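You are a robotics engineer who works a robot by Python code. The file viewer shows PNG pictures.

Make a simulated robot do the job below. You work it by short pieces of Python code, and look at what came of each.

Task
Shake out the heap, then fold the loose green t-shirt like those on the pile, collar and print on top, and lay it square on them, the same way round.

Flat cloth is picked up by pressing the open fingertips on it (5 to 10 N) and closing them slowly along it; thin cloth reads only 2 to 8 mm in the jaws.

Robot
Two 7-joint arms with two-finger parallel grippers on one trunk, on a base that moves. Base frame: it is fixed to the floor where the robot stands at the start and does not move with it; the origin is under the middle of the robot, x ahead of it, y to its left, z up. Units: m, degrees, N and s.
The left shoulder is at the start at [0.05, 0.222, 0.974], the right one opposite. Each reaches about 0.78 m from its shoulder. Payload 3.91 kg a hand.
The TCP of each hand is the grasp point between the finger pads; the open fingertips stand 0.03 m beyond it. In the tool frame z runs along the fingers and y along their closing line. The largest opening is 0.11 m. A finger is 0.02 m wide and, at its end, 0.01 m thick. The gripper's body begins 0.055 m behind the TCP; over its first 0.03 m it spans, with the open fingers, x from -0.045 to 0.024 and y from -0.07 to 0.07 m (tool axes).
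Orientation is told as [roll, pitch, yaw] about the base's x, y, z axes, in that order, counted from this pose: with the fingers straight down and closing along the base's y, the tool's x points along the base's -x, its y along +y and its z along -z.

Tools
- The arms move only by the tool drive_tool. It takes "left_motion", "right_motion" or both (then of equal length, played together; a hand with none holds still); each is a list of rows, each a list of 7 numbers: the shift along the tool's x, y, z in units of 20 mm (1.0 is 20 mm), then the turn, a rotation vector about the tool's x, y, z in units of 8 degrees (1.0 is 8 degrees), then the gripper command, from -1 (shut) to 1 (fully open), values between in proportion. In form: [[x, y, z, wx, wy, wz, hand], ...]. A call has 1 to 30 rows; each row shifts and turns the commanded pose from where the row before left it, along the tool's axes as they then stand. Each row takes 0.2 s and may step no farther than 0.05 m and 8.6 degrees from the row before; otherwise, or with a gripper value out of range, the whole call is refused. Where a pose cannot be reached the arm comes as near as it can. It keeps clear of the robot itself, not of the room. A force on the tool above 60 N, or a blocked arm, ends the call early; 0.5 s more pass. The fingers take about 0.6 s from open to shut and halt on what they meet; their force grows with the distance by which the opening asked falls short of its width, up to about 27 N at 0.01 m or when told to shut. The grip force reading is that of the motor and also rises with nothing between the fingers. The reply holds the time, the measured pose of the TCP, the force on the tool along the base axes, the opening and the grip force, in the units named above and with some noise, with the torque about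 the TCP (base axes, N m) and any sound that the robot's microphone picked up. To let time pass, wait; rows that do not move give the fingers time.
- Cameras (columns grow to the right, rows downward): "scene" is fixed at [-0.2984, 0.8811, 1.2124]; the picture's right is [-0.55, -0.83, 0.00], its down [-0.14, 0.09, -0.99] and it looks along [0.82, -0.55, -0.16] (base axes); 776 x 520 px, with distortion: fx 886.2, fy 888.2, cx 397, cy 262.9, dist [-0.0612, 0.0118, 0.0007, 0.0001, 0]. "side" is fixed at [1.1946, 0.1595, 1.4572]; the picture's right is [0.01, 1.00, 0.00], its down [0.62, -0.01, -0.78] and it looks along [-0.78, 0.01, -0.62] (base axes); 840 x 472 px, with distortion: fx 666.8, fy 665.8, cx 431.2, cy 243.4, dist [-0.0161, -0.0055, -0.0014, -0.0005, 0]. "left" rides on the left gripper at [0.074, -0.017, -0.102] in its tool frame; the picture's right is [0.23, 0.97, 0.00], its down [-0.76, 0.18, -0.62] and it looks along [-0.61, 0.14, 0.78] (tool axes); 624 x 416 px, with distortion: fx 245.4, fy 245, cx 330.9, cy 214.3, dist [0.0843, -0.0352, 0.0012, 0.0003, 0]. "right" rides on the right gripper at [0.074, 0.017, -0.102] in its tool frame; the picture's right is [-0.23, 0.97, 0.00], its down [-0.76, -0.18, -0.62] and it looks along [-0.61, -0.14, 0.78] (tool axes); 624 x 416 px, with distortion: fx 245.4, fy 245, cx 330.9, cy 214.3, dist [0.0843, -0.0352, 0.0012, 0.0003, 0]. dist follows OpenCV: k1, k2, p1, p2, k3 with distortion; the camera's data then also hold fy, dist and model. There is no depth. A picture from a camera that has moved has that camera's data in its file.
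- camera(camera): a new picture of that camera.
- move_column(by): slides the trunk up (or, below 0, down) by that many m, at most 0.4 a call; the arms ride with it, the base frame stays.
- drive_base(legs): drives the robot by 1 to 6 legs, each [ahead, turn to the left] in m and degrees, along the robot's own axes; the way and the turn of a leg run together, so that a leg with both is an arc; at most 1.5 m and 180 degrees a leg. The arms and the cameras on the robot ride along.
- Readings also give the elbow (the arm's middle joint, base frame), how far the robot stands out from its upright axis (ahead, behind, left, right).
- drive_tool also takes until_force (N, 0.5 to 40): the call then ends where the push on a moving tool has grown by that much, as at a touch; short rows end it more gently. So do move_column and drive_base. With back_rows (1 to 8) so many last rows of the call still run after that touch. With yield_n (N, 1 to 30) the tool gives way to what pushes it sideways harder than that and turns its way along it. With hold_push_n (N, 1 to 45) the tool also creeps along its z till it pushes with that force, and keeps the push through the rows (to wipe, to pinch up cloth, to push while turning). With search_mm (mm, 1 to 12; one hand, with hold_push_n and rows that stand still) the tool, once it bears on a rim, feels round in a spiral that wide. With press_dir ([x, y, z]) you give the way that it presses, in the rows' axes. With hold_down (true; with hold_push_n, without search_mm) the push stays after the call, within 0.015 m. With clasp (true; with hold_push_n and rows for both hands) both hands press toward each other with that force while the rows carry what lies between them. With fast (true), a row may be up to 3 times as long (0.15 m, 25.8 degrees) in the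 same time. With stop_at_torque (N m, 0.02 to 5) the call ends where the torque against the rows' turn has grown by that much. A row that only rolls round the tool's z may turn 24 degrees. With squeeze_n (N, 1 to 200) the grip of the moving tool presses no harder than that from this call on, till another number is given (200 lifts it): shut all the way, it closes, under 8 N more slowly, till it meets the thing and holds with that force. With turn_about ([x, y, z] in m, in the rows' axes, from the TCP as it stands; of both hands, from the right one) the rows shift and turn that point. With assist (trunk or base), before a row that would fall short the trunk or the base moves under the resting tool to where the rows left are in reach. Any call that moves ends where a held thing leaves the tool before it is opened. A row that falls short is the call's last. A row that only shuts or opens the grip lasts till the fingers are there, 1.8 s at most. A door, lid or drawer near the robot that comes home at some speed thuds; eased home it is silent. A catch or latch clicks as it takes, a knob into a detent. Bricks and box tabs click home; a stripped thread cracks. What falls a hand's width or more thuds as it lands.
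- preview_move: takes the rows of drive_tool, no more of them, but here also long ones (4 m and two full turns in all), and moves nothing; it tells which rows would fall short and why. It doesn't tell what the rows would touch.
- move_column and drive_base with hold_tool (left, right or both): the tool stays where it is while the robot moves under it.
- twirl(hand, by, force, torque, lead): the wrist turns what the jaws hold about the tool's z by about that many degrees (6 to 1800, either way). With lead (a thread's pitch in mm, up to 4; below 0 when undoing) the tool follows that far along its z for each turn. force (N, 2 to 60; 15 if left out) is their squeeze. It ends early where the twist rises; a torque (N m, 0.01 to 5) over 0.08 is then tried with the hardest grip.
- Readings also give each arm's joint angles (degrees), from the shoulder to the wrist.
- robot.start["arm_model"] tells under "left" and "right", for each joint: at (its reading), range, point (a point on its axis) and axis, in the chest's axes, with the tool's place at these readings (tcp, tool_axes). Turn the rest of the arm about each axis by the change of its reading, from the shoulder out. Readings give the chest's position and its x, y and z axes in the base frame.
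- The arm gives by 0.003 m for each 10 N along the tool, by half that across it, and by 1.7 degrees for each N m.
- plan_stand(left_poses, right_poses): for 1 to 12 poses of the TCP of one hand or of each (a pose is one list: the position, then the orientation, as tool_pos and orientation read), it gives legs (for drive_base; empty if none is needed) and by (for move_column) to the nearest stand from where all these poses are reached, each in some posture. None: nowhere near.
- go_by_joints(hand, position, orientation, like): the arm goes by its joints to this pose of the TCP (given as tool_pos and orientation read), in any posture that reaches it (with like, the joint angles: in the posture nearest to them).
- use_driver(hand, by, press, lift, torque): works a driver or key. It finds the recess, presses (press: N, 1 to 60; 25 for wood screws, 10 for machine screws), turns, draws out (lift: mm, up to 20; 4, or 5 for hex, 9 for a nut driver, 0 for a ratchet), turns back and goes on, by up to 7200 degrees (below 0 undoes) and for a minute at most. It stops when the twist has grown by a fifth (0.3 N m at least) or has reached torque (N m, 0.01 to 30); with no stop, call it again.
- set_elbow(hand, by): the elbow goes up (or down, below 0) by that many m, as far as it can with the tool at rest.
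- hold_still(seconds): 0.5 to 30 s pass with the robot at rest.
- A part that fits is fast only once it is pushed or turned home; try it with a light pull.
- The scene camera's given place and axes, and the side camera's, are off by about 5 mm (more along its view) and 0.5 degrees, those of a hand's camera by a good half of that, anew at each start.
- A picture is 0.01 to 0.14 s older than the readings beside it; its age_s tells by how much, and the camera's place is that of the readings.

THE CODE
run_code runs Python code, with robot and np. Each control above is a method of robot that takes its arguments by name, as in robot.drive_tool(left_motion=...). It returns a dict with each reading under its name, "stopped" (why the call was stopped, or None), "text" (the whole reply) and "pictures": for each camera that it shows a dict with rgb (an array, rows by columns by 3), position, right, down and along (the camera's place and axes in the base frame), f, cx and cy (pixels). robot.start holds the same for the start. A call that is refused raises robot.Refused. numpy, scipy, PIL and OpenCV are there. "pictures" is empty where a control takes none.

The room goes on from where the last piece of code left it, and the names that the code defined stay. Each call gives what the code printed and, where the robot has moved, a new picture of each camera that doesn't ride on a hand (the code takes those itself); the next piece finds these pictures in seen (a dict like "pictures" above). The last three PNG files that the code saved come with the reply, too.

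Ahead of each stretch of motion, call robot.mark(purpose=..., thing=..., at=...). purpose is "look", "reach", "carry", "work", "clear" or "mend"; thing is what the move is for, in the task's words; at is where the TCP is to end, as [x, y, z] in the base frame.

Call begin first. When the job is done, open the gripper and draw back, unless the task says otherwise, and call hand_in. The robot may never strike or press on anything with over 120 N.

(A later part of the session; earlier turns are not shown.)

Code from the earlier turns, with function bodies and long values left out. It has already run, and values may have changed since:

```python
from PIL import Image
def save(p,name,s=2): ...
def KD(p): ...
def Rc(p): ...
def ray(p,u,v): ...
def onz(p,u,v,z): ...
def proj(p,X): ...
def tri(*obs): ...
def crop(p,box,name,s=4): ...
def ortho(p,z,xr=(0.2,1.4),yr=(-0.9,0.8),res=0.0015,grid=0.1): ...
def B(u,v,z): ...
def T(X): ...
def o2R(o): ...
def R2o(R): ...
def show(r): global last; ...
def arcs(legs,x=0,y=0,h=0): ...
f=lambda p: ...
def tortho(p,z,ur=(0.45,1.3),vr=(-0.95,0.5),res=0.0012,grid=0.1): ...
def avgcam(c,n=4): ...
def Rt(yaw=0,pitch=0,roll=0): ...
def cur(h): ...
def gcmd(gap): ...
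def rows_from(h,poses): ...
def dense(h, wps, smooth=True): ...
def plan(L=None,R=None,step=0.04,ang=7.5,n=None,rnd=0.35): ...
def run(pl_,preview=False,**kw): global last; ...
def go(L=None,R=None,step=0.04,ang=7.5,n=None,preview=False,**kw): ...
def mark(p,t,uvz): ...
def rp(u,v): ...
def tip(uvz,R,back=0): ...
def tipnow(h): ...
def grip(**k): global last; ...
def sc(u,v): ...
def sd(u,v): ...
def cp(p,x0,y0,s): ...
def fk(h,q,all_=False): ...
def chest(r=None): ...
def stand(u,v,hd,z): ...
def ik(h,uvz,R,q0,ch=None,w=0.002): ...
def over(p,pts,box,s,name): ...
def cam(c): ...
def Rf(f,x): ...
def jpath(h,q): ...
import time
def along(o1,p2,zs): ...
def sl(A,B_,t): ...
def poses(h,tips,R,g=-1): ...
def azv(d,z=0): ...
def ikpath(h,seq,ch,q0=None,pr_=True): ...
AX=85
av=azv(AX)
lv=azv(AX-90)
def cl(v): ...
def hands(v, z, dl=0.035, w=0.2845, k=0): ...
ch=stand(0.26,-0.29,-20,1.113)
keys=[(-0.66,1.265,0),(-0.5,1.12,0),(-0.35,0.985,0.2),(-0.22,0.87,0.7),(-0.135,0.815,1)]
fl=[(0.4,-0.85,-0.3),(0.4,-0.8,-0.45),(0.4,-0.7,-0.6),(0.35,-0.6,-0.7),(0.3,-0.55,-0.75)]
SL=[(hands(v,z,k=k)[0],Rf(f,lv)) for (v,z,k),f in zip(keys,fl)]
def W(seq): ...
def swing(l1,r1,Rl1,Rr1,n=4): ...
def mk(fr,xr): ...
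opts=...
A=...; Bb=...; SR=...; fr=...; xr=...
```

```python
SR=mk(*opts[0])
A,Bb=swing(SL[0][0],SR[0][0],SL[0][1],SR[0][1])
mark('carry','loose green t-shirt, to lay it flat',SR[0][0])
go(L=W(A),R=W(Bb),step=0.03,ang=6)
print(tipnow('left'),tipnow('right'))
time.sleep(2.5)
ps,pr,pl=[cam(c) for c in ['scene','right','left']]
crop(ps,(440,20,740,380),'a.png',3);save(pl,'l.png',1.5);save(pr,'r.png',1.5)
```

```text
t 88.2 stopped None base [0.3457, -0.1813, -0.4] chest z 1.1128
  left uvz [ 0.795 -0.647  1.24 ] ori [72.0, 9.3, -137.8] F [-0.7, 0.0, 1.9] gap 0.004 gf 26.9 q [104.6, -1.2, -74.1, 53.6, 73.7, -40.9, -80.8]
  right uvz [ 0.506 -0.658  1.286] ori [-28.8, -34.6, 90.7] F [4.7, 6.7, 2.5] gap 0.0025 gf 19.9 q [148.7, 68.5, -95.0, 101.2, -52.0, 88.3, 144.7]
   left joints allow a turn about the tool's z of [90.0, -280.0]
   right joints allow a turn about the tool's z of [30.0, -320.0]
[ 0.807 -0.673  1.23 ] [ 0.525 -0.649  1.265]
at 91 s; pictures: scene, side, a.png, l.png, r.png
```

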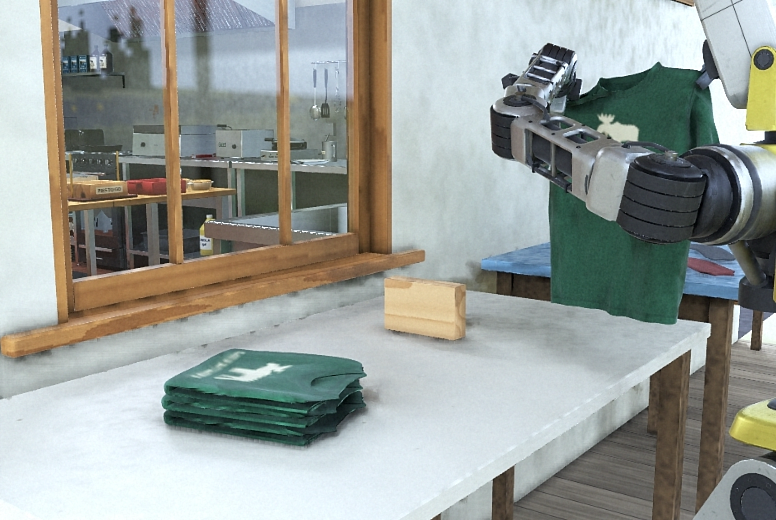

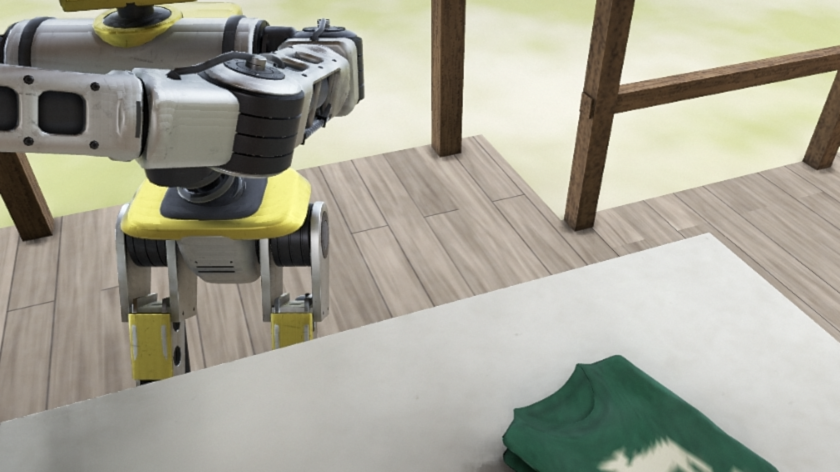

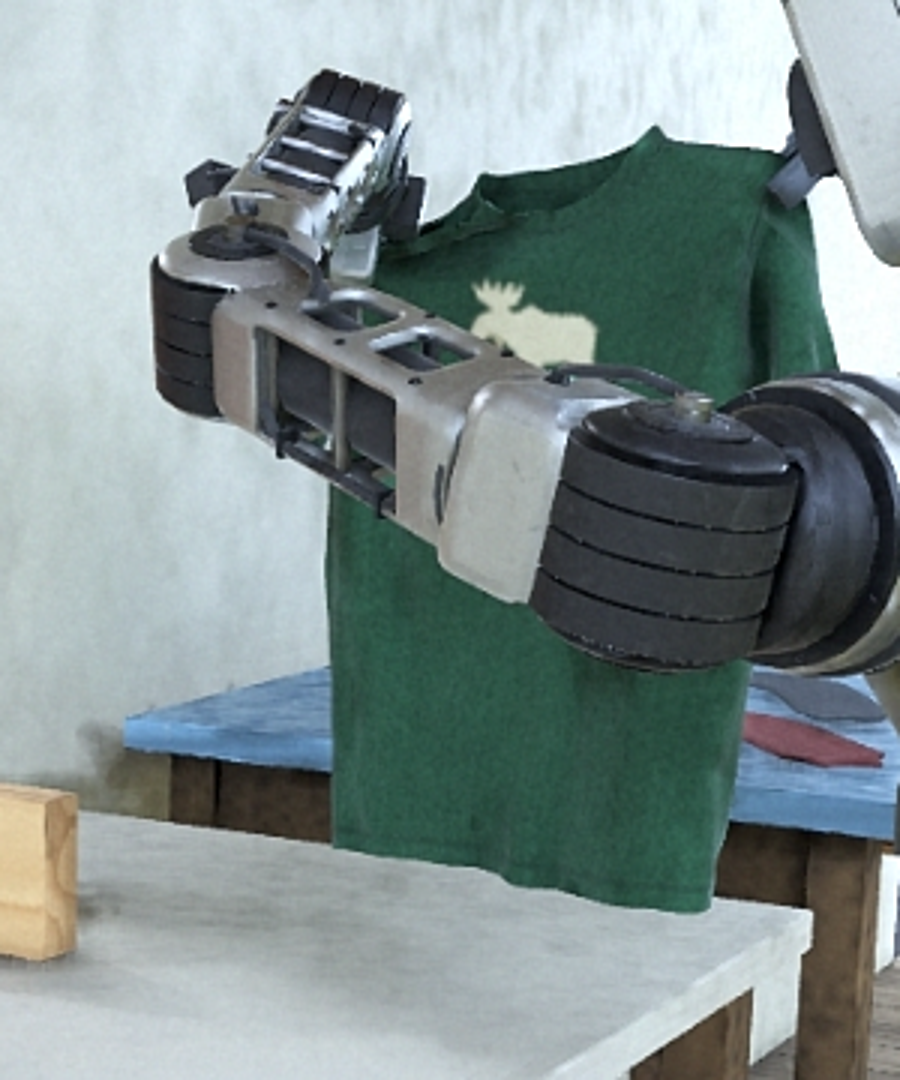

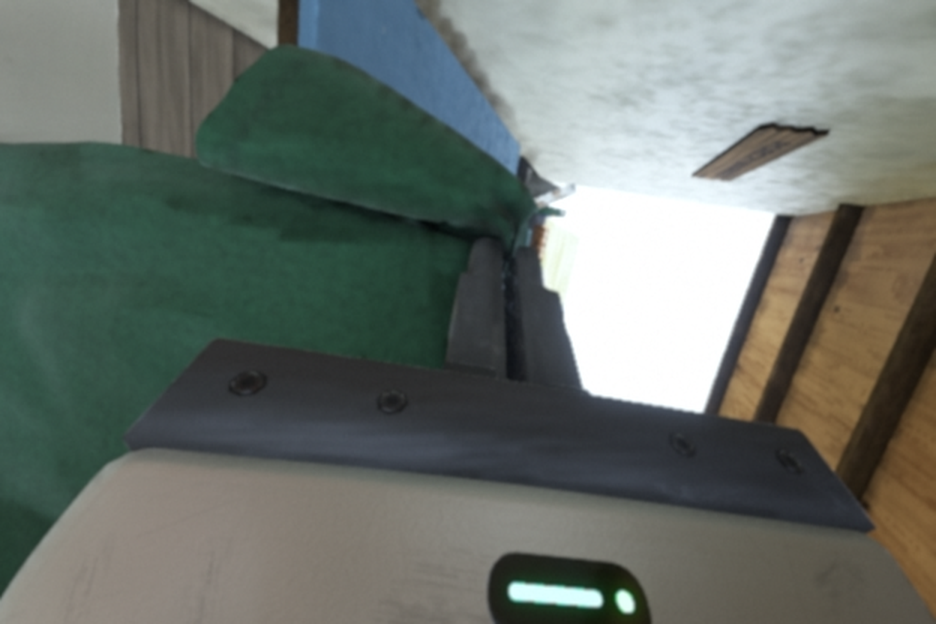

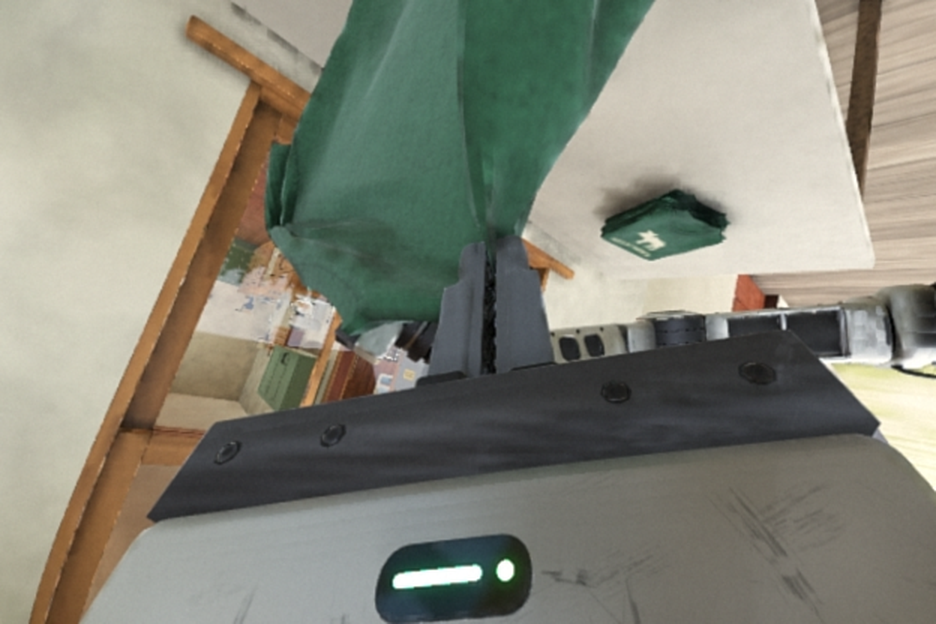

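```python
def onv(p,u,v,vv):
    o,d=ray(p,u,v);o,d=T(o),T(d);return o+d*(vv-o[1])/d[1]
hl,hr=onv(ps,551.5,302,-0.675),onv(ps,677,324,-0.655);print(hl,hr)
r=go(L=W(SL[1:]),R=W(SR[1:]),preview=True)
if 'every row' in r['text'] and abs((hl[0]+hr[0])/2-0.667)<0.03:
    mark('work','lay the loose green t-shirt flat, face down',SR[-1][0])
    go(L=W(SL[1:4]),R=W(SR[1:4]),step=0.035)
    ps,pd,pr,pl=[cam(c) for c in ['scene','side','right','left']]
    crop(ps,(380,230,720,420),'a.png',4);save(pl,'l.png',1.5);save(pr,'r.png',1.5)
```

```text
[ 0.811 -0.675  0.834] [ 0.544 -0.655  0.829]
every row is in reach
t 95.5 stopped None base [0.3457, -0.1813, -0.4] chest z 1.1139
  left uvz [ 0.836 -0.238  0.882] ori [41.6, 18.6, -149.4] F [-1.4, 1.4, 1.9] gap 0.0038 gf 27.3 q [79.4, 67.1, -95.3, 102.8, 85.7, -31.4, -121.3]
  right uvz [ 0.568 -0.219  0.897] ori [13.8, -25.6, 103.9] F [3.2, 0.8, 0.8] gap 0.0025 gf 20.5 q [101.9, -8.5, -110.0, 92.1, -54.4, 47.2, 155.6]
   left joints allow a turn about the tool's z of [50.0, -290.0]
   right joints allow a turn about the tool's z of [50.0, -330.0]
at 96 s; pictures: scene, side, a.png, l.png, r.png
```

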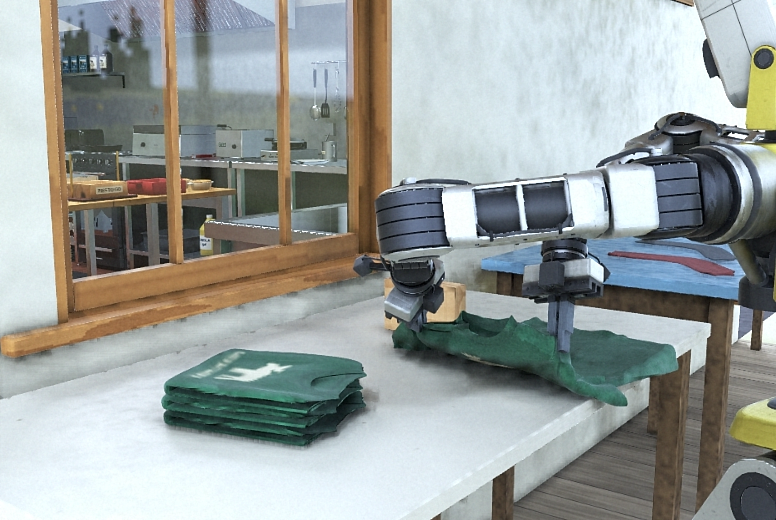

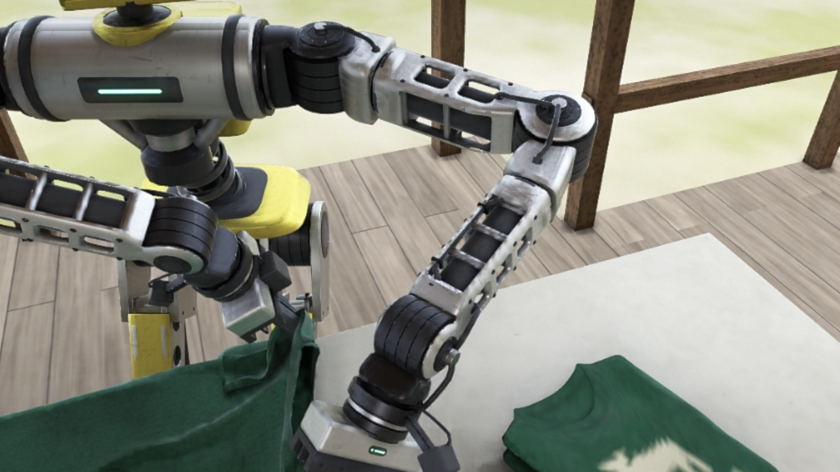

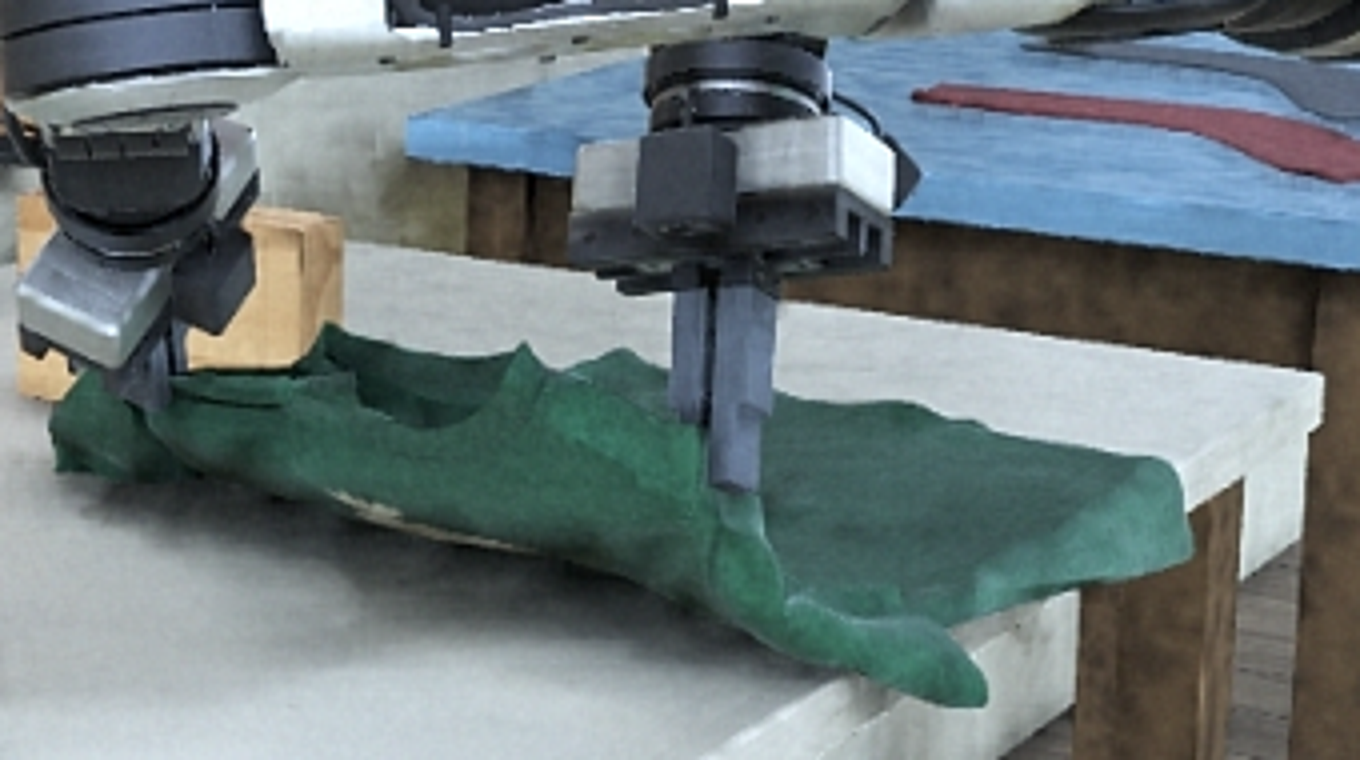

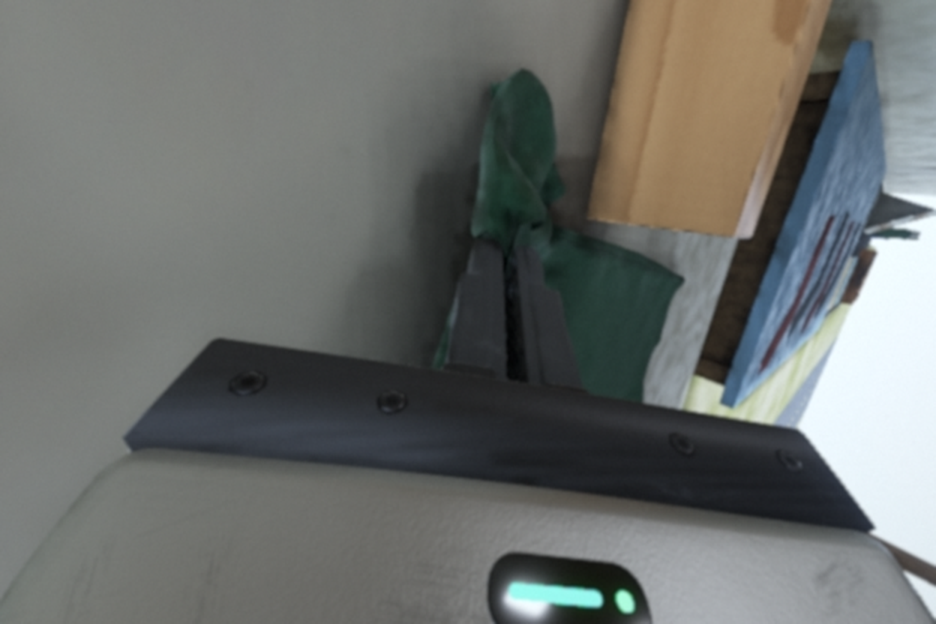

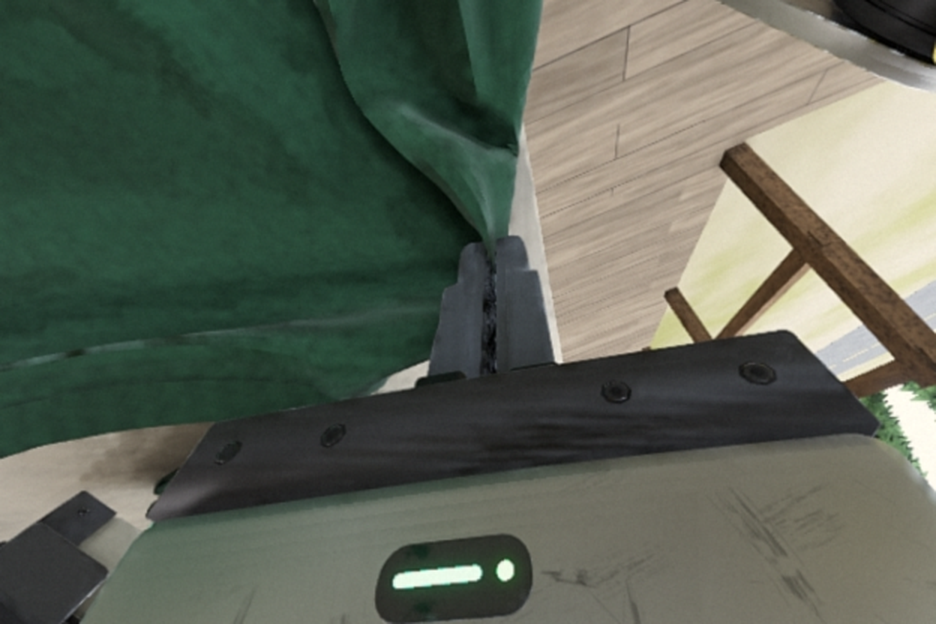

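```python
l1,r1=hands(-0.15,0.835,k=1);l2,r2=hands(-0.135,0.817,k=1)
Rl_,Rr_=SL[-1][1],SR[-1][1]
wl=W([(l1,Rl_),(l2,Rl_)]);wr=W([(r1,Rr_),(r2,Rr_)])
r=go(L=wl,R=wr,preview=True)
if 'every row' in r['text']:
    go(L=wl,R=wr,step=0.02)
    ps,pd,pr,pl=[cam(c) for c in ['scene','side','right','left']]
    crop(ps,(380,230,720,420),'a.png',4);save(pl,'l.png',1.5);save(pr,'r.png',1.5)
```

```text
every row is in reach
t 97.7 stopped None base [0.3457, -0.1813, -0.4] chest z 1.114
  left uvz [ 0.842 -0.165  0.84 ] ori [36.6, 17.0, -152.8] F [-1.7, 0.0, 1.7] gap 0.0038 gf 27.1 q [73.7, 72.3, -94.2, 96.1, 101.0, -33.5, -144.7]
  right uvz [ 0.58  -0.137  0.842] ori [21.7, -24.7, 100.4] F [3.0, 4.2, 1.5] gap 0.0025 gf 20.6 q [77.3, -23.5, -100.1, 64.7, -69.4, 63.7, 155.0]
   left joints allow a turn about the tool's z of [30.0, -320.0]
   right joints allow a turn about the tool's z of [10.0, -320.0]
at 98 s; pictures: scene, side, a.png, l.png, r.png
```

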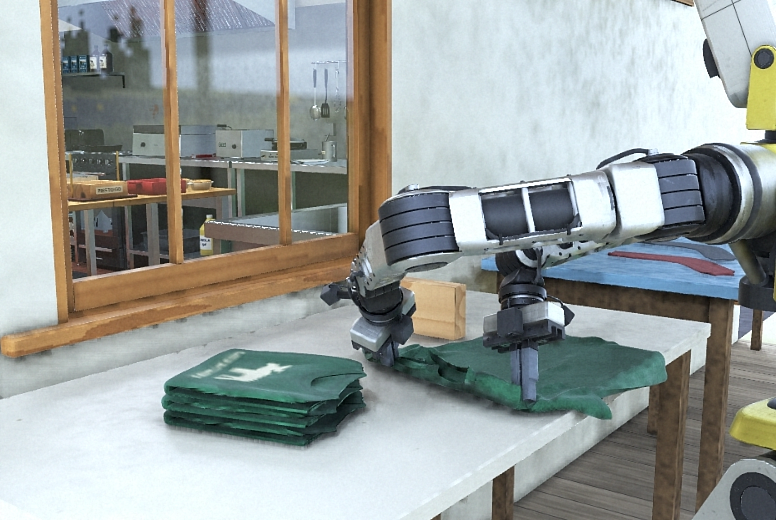

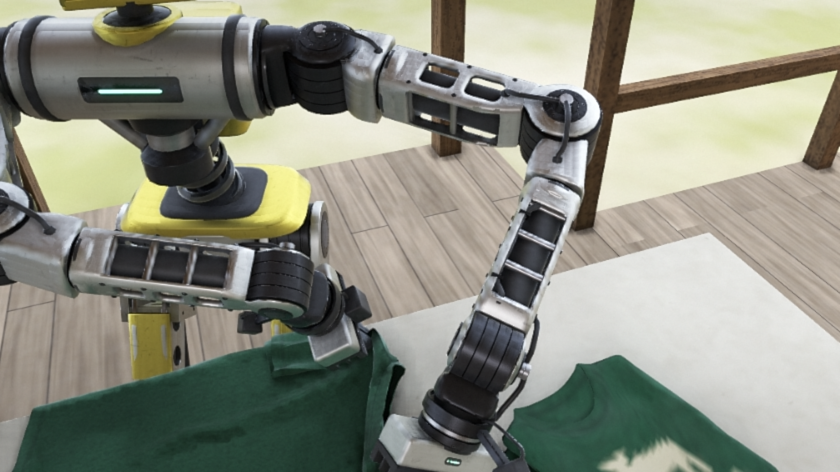

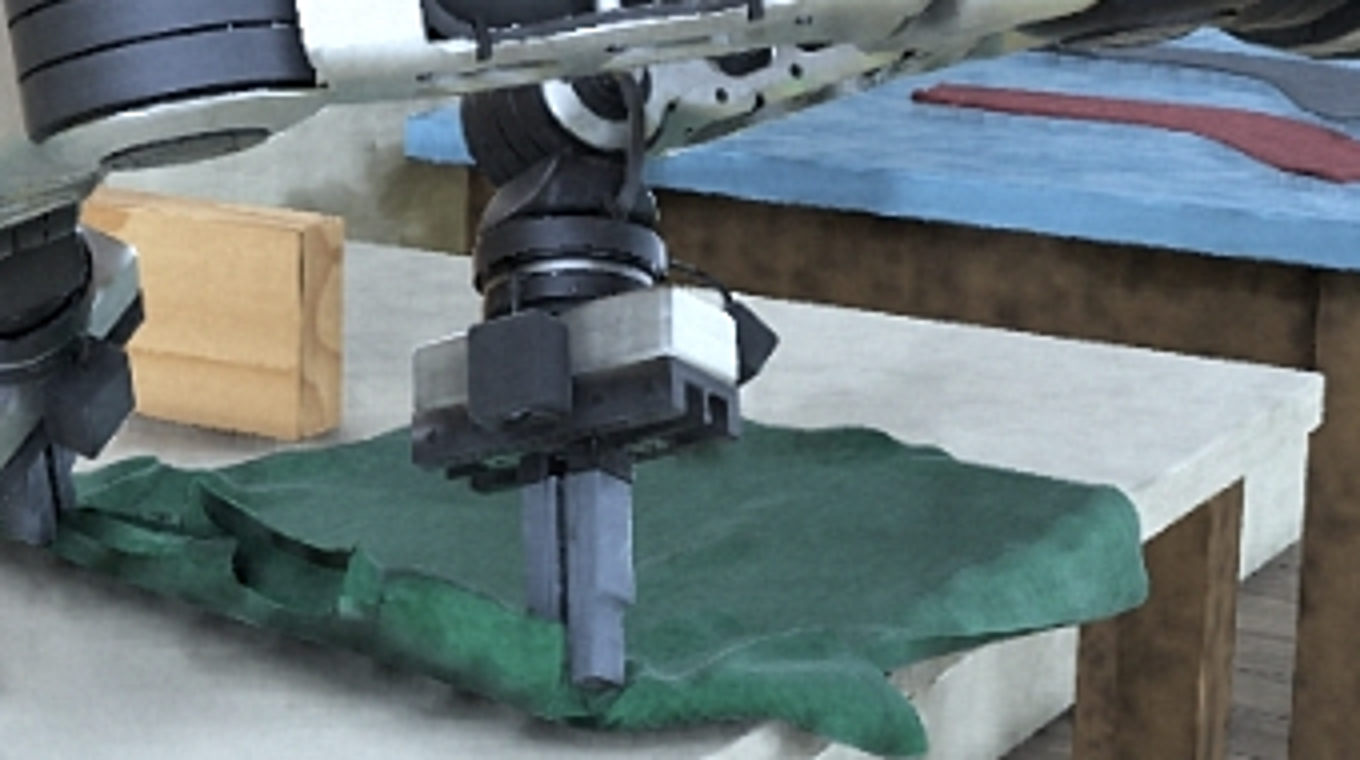

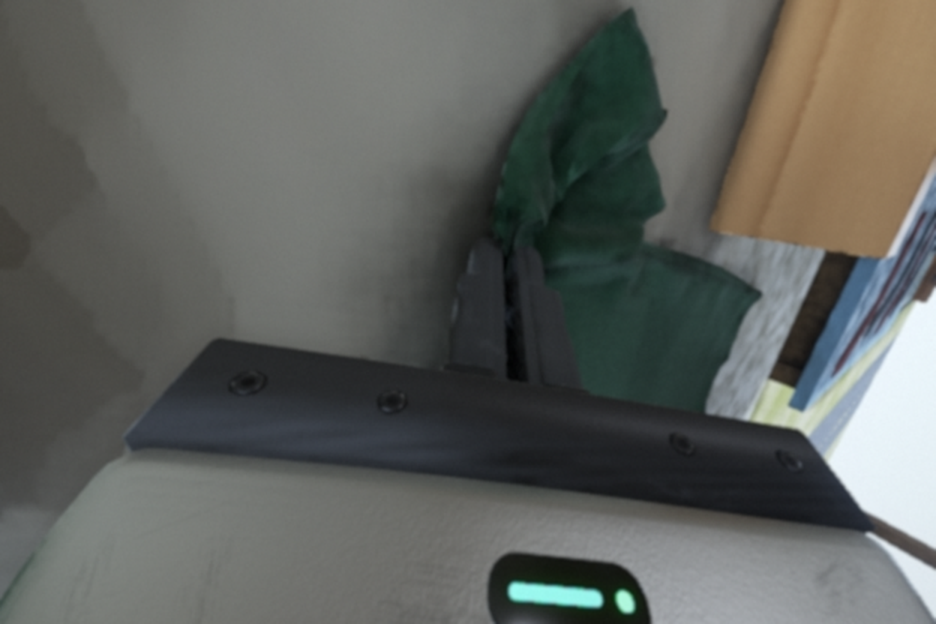

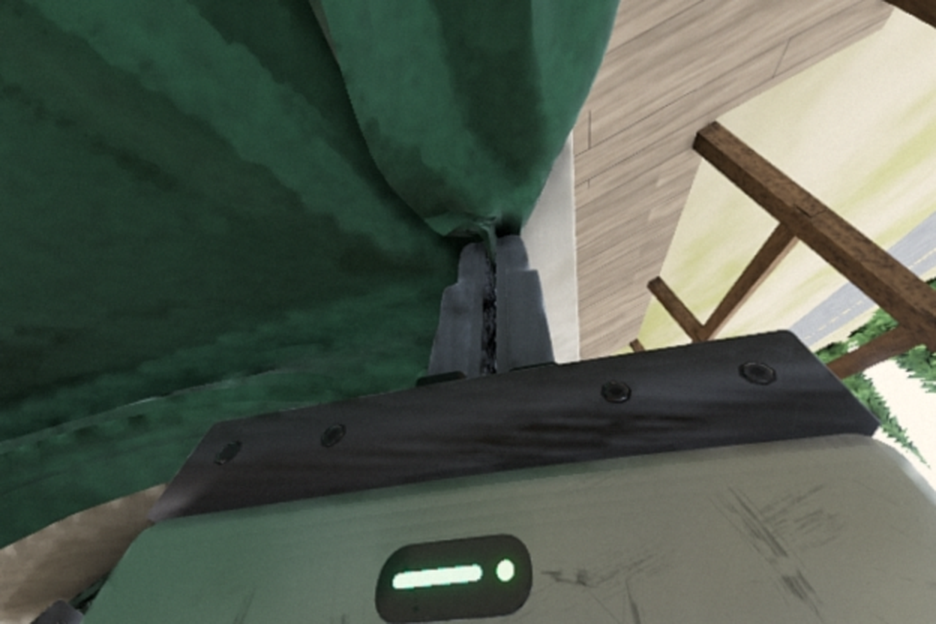

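```python
l0,r0=tipnow('left'),tipnow('right')
g2=gcmd(0.02)
mark('clear','loose green t-shirt',(0.62,-0.25,1.17))
go(L=[(tip(l0+[0,0.002,0.002],Rl_),Rl_,g2)],R=[(tip(r0+[0,0.002,0],Rr_),Rr_,g2)],n=2)
RLv=Rt(-110);RRv=Rt(-110)
Rmid=Rf((0,0.1,-1),(1,-0.2,0))
wl=[(tip(l0+[-0.005,0.03,0.05],Rl_),Rl_,gcmd(0.03)),((0.76,-0.17,1.05),sl(Rl_,RLv,0.6),gcmd(0.05)),((0.68,-0.22,1.17),RLv,gcmd(0.06))]
wr=[(tip(r0+[0,0.0,0.06],Rr_),Rr_,gcmd(0.03)),((0.56,-0.42,1.02),Rmid,gcmd(0.05)),((0.53,-0.60,1.10),RRv,gcmd(0.06))]
r=go(L=wl,R=wr,preview=True,ang=8.3)
if 'every row' in r['text']:
    go(L=wl,R=wr,ang=8.3)
    show(robot.drive_base(legs=[[0,15]]))
    ps,pd,pr,pl=[avgcam(c,2) for c in ['scene','side','right','left']]
    tortho(pl,0.805,(0.42,1.02),(-0.7,0.05),0.0006,0.05).save('a.png');save(pl,'l.png');save(pr,'r.png')
```

```text
t 98.6 stopped None base [0.3457, -0.1813, -0.4] chest z 1.1131
  left uvz [ 0.842 -0.164  0.841] ori [36.7, 17.0, -152.3] F [0.6, 1.1, 1.1] gap 0.0198 gf 0.0 q [74.0, 72.6, -94.2, 96.4, 100.5, -33.6, -143.7]
  right uvz [ 0.579 -0.135  0.841] ori [21.7, -24.7, 100.7] F [1.9, 2.1, 0.3] gap 0.0198 gf 0.0 q [75.2, -23.6, -97.8, 64.2, -72.5, 65.7, 155.3]
   left joints allow a turn about the tool's z of [20.0, -320.0]
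   right joints allow a turn about the tool's z of [10.0, -320.0]
every row is in reach
t 103.5 stopped None base [0.3457, -0.1813, -0.4] chest z 1.1131
  left uvz [ 0.68  -0.219  1.17 ] ori [-0.2, 0.0, -90.0] F [2.3, 1.0, 0.9] gap 0.0589 gf 0.0 q [132.5, 48.2, -96.2, 101.0, 123.7, -109.2, -32.4]
  right uvz [ 0.53  -0.601  1.098] ori [0.3, 0.4, -89.5] F [1.5, 3.3, 0.2] gap 0.0598 gf 0.2 q [114.7, 50.7, -84.4, 112.5, -65.3, 105.7, -24.9]
   left joints allow a turn about the tool's z of [140.0, -220.0]
   right joints allow a turn about the tool's z of [220.0, -150.0]
t 104.9 stopped None base [0.3427, -0.1856, 14.7] chest z 1.1131
  left uvz [ 0.646 -0.111  1.17 ] ori [-0.1, 0.0, -74.7] F [1.3, 0.7, 0.8] gap 0.0589 gf 0.1 q [132.4, 48.3, -96.1, 101.1, 123.7, -109.2, -32.4]
  right uvz [ 0.603 -0.518  1.099] ori [0.3, 0.3, -74.3] F [0.6, 3.2, 1.4] gap 0.0598 gf 0.0 q [114.7, 50.6, -84.3, 112.4, -65.4, 105.8, -24.7]
at 105 s; pictures: scene, side, a.png, l.png, r.png
```

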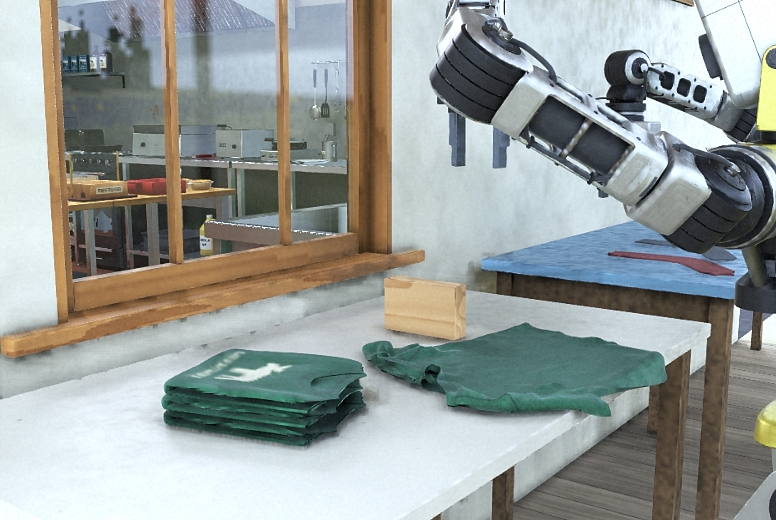

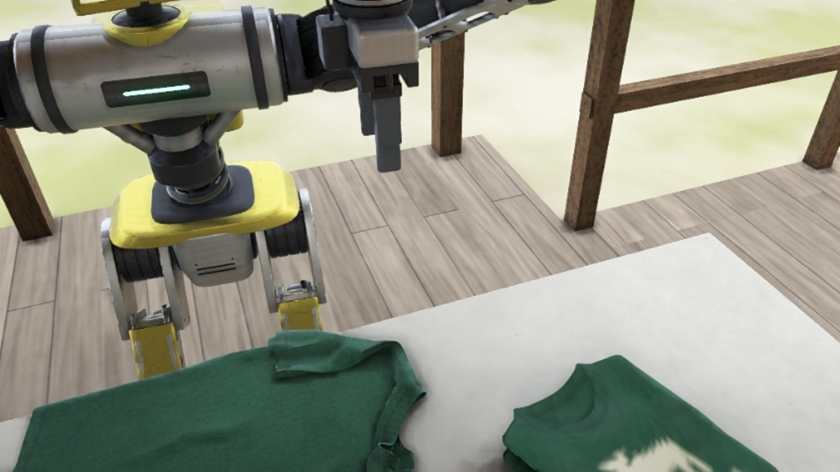

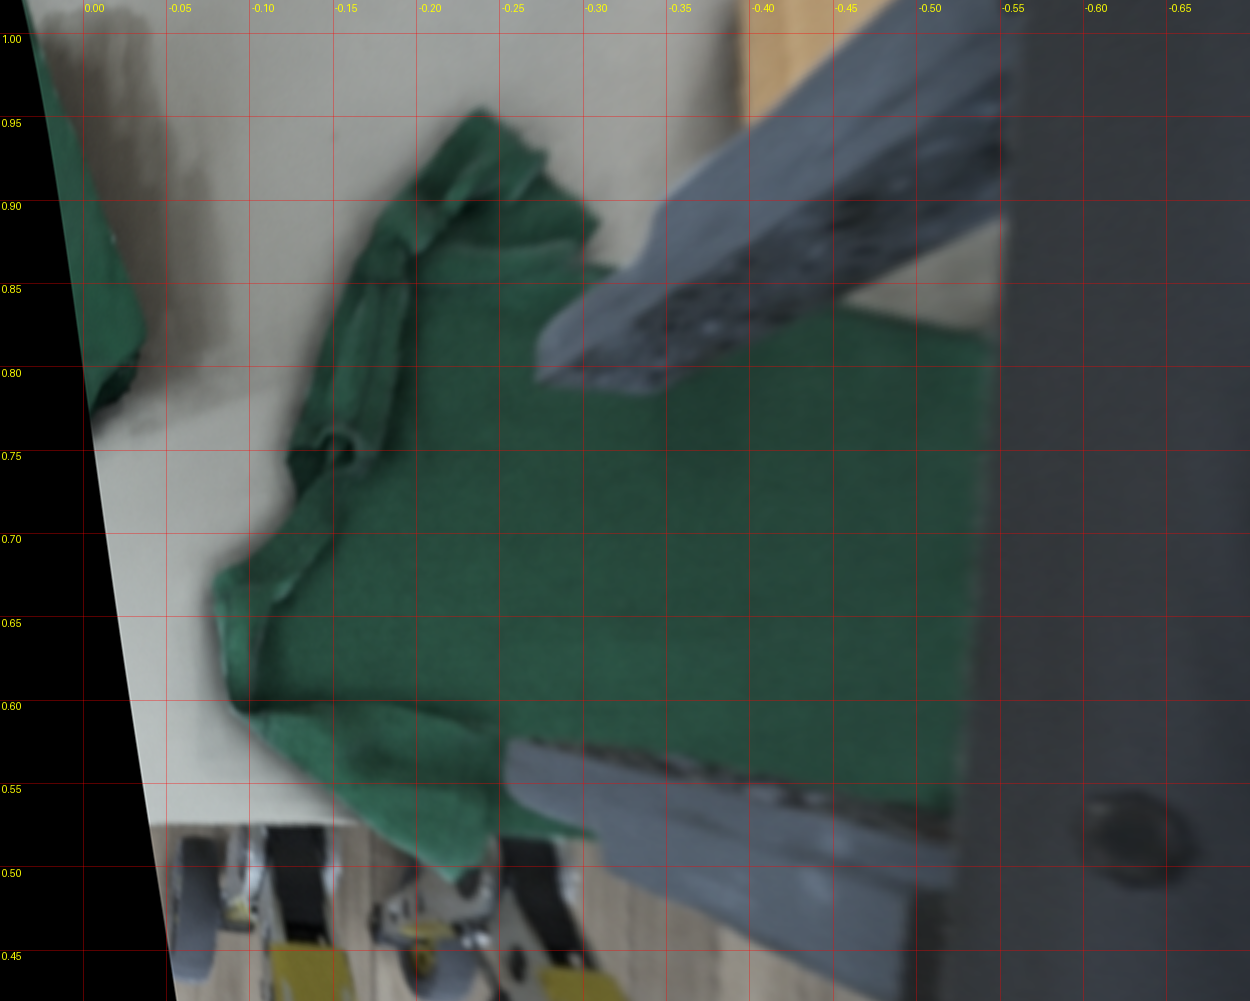

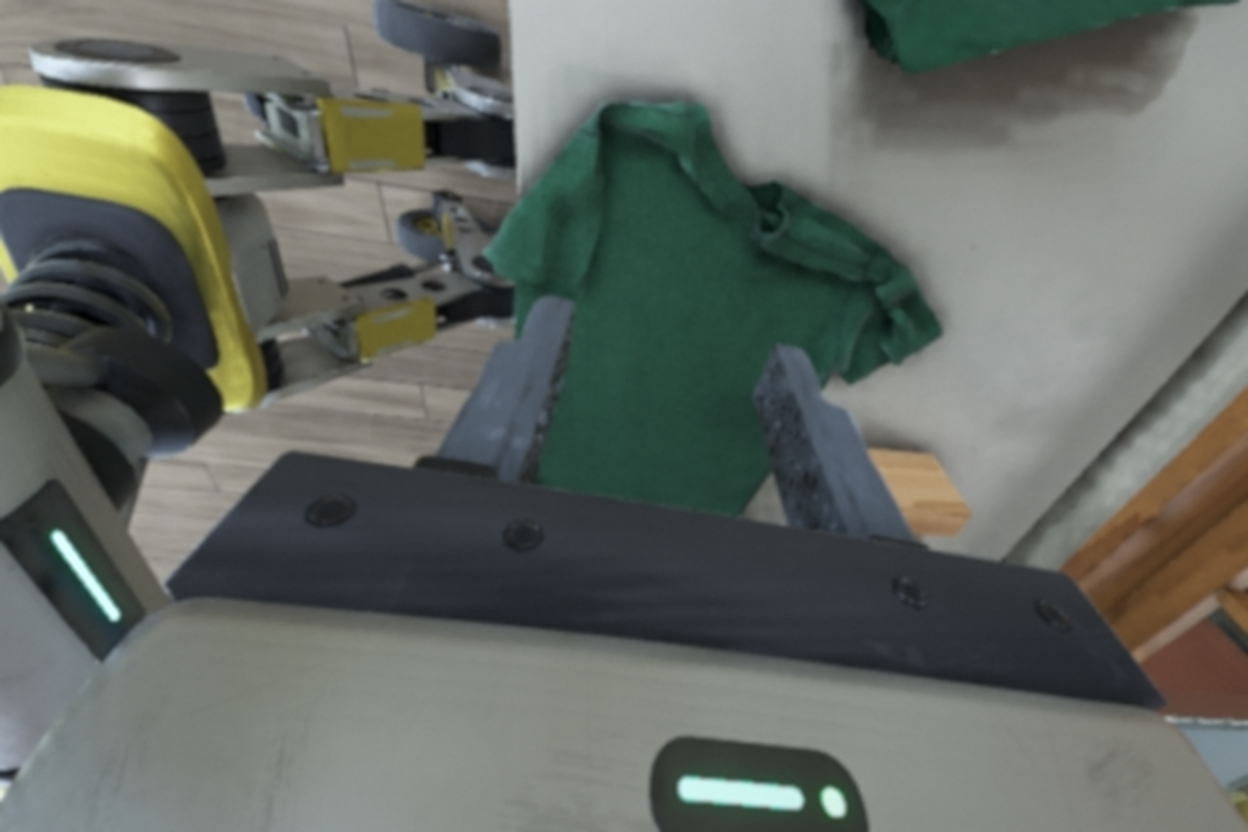

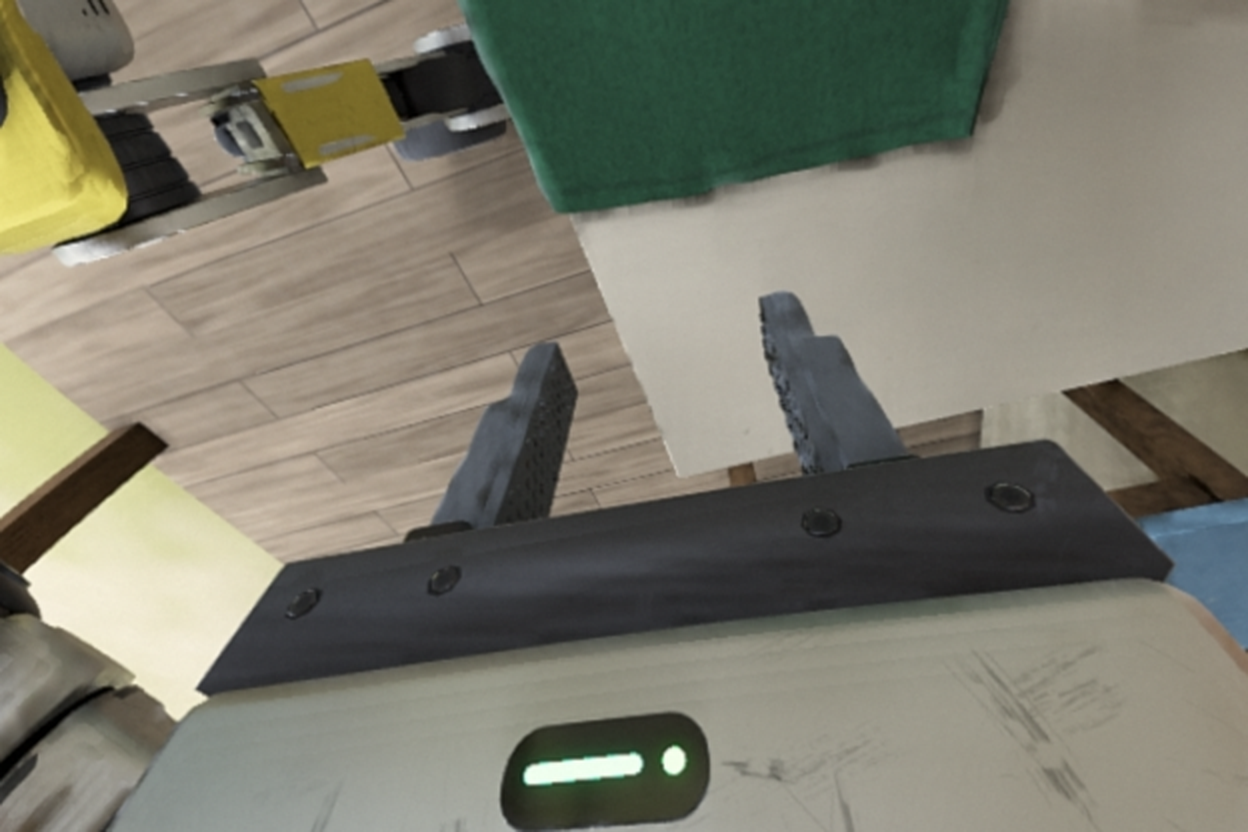

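```python
plA,prA,psA,pdA=pl,pr,ps,pd
def enh(im,g=1.8): 
    a=np.asarray(im.convert('RGB')).astype(float);return Image.fromarray(np.clip(a*g,0,255).astype('u1'))
tortho(pr,0.805,(0.42,1.02),(-0.7,-0.3),0.0006,0.05).save('a.png')
crop(ps,(350,310,680,430),'b.png',4.5)
crop(pd,(230,310,450,472),'c.png',6);enh(Image.open('c.png'),1.6).save('c.png')
```

```text
at 105 s; pictures: a.png, b.png, c.png
```

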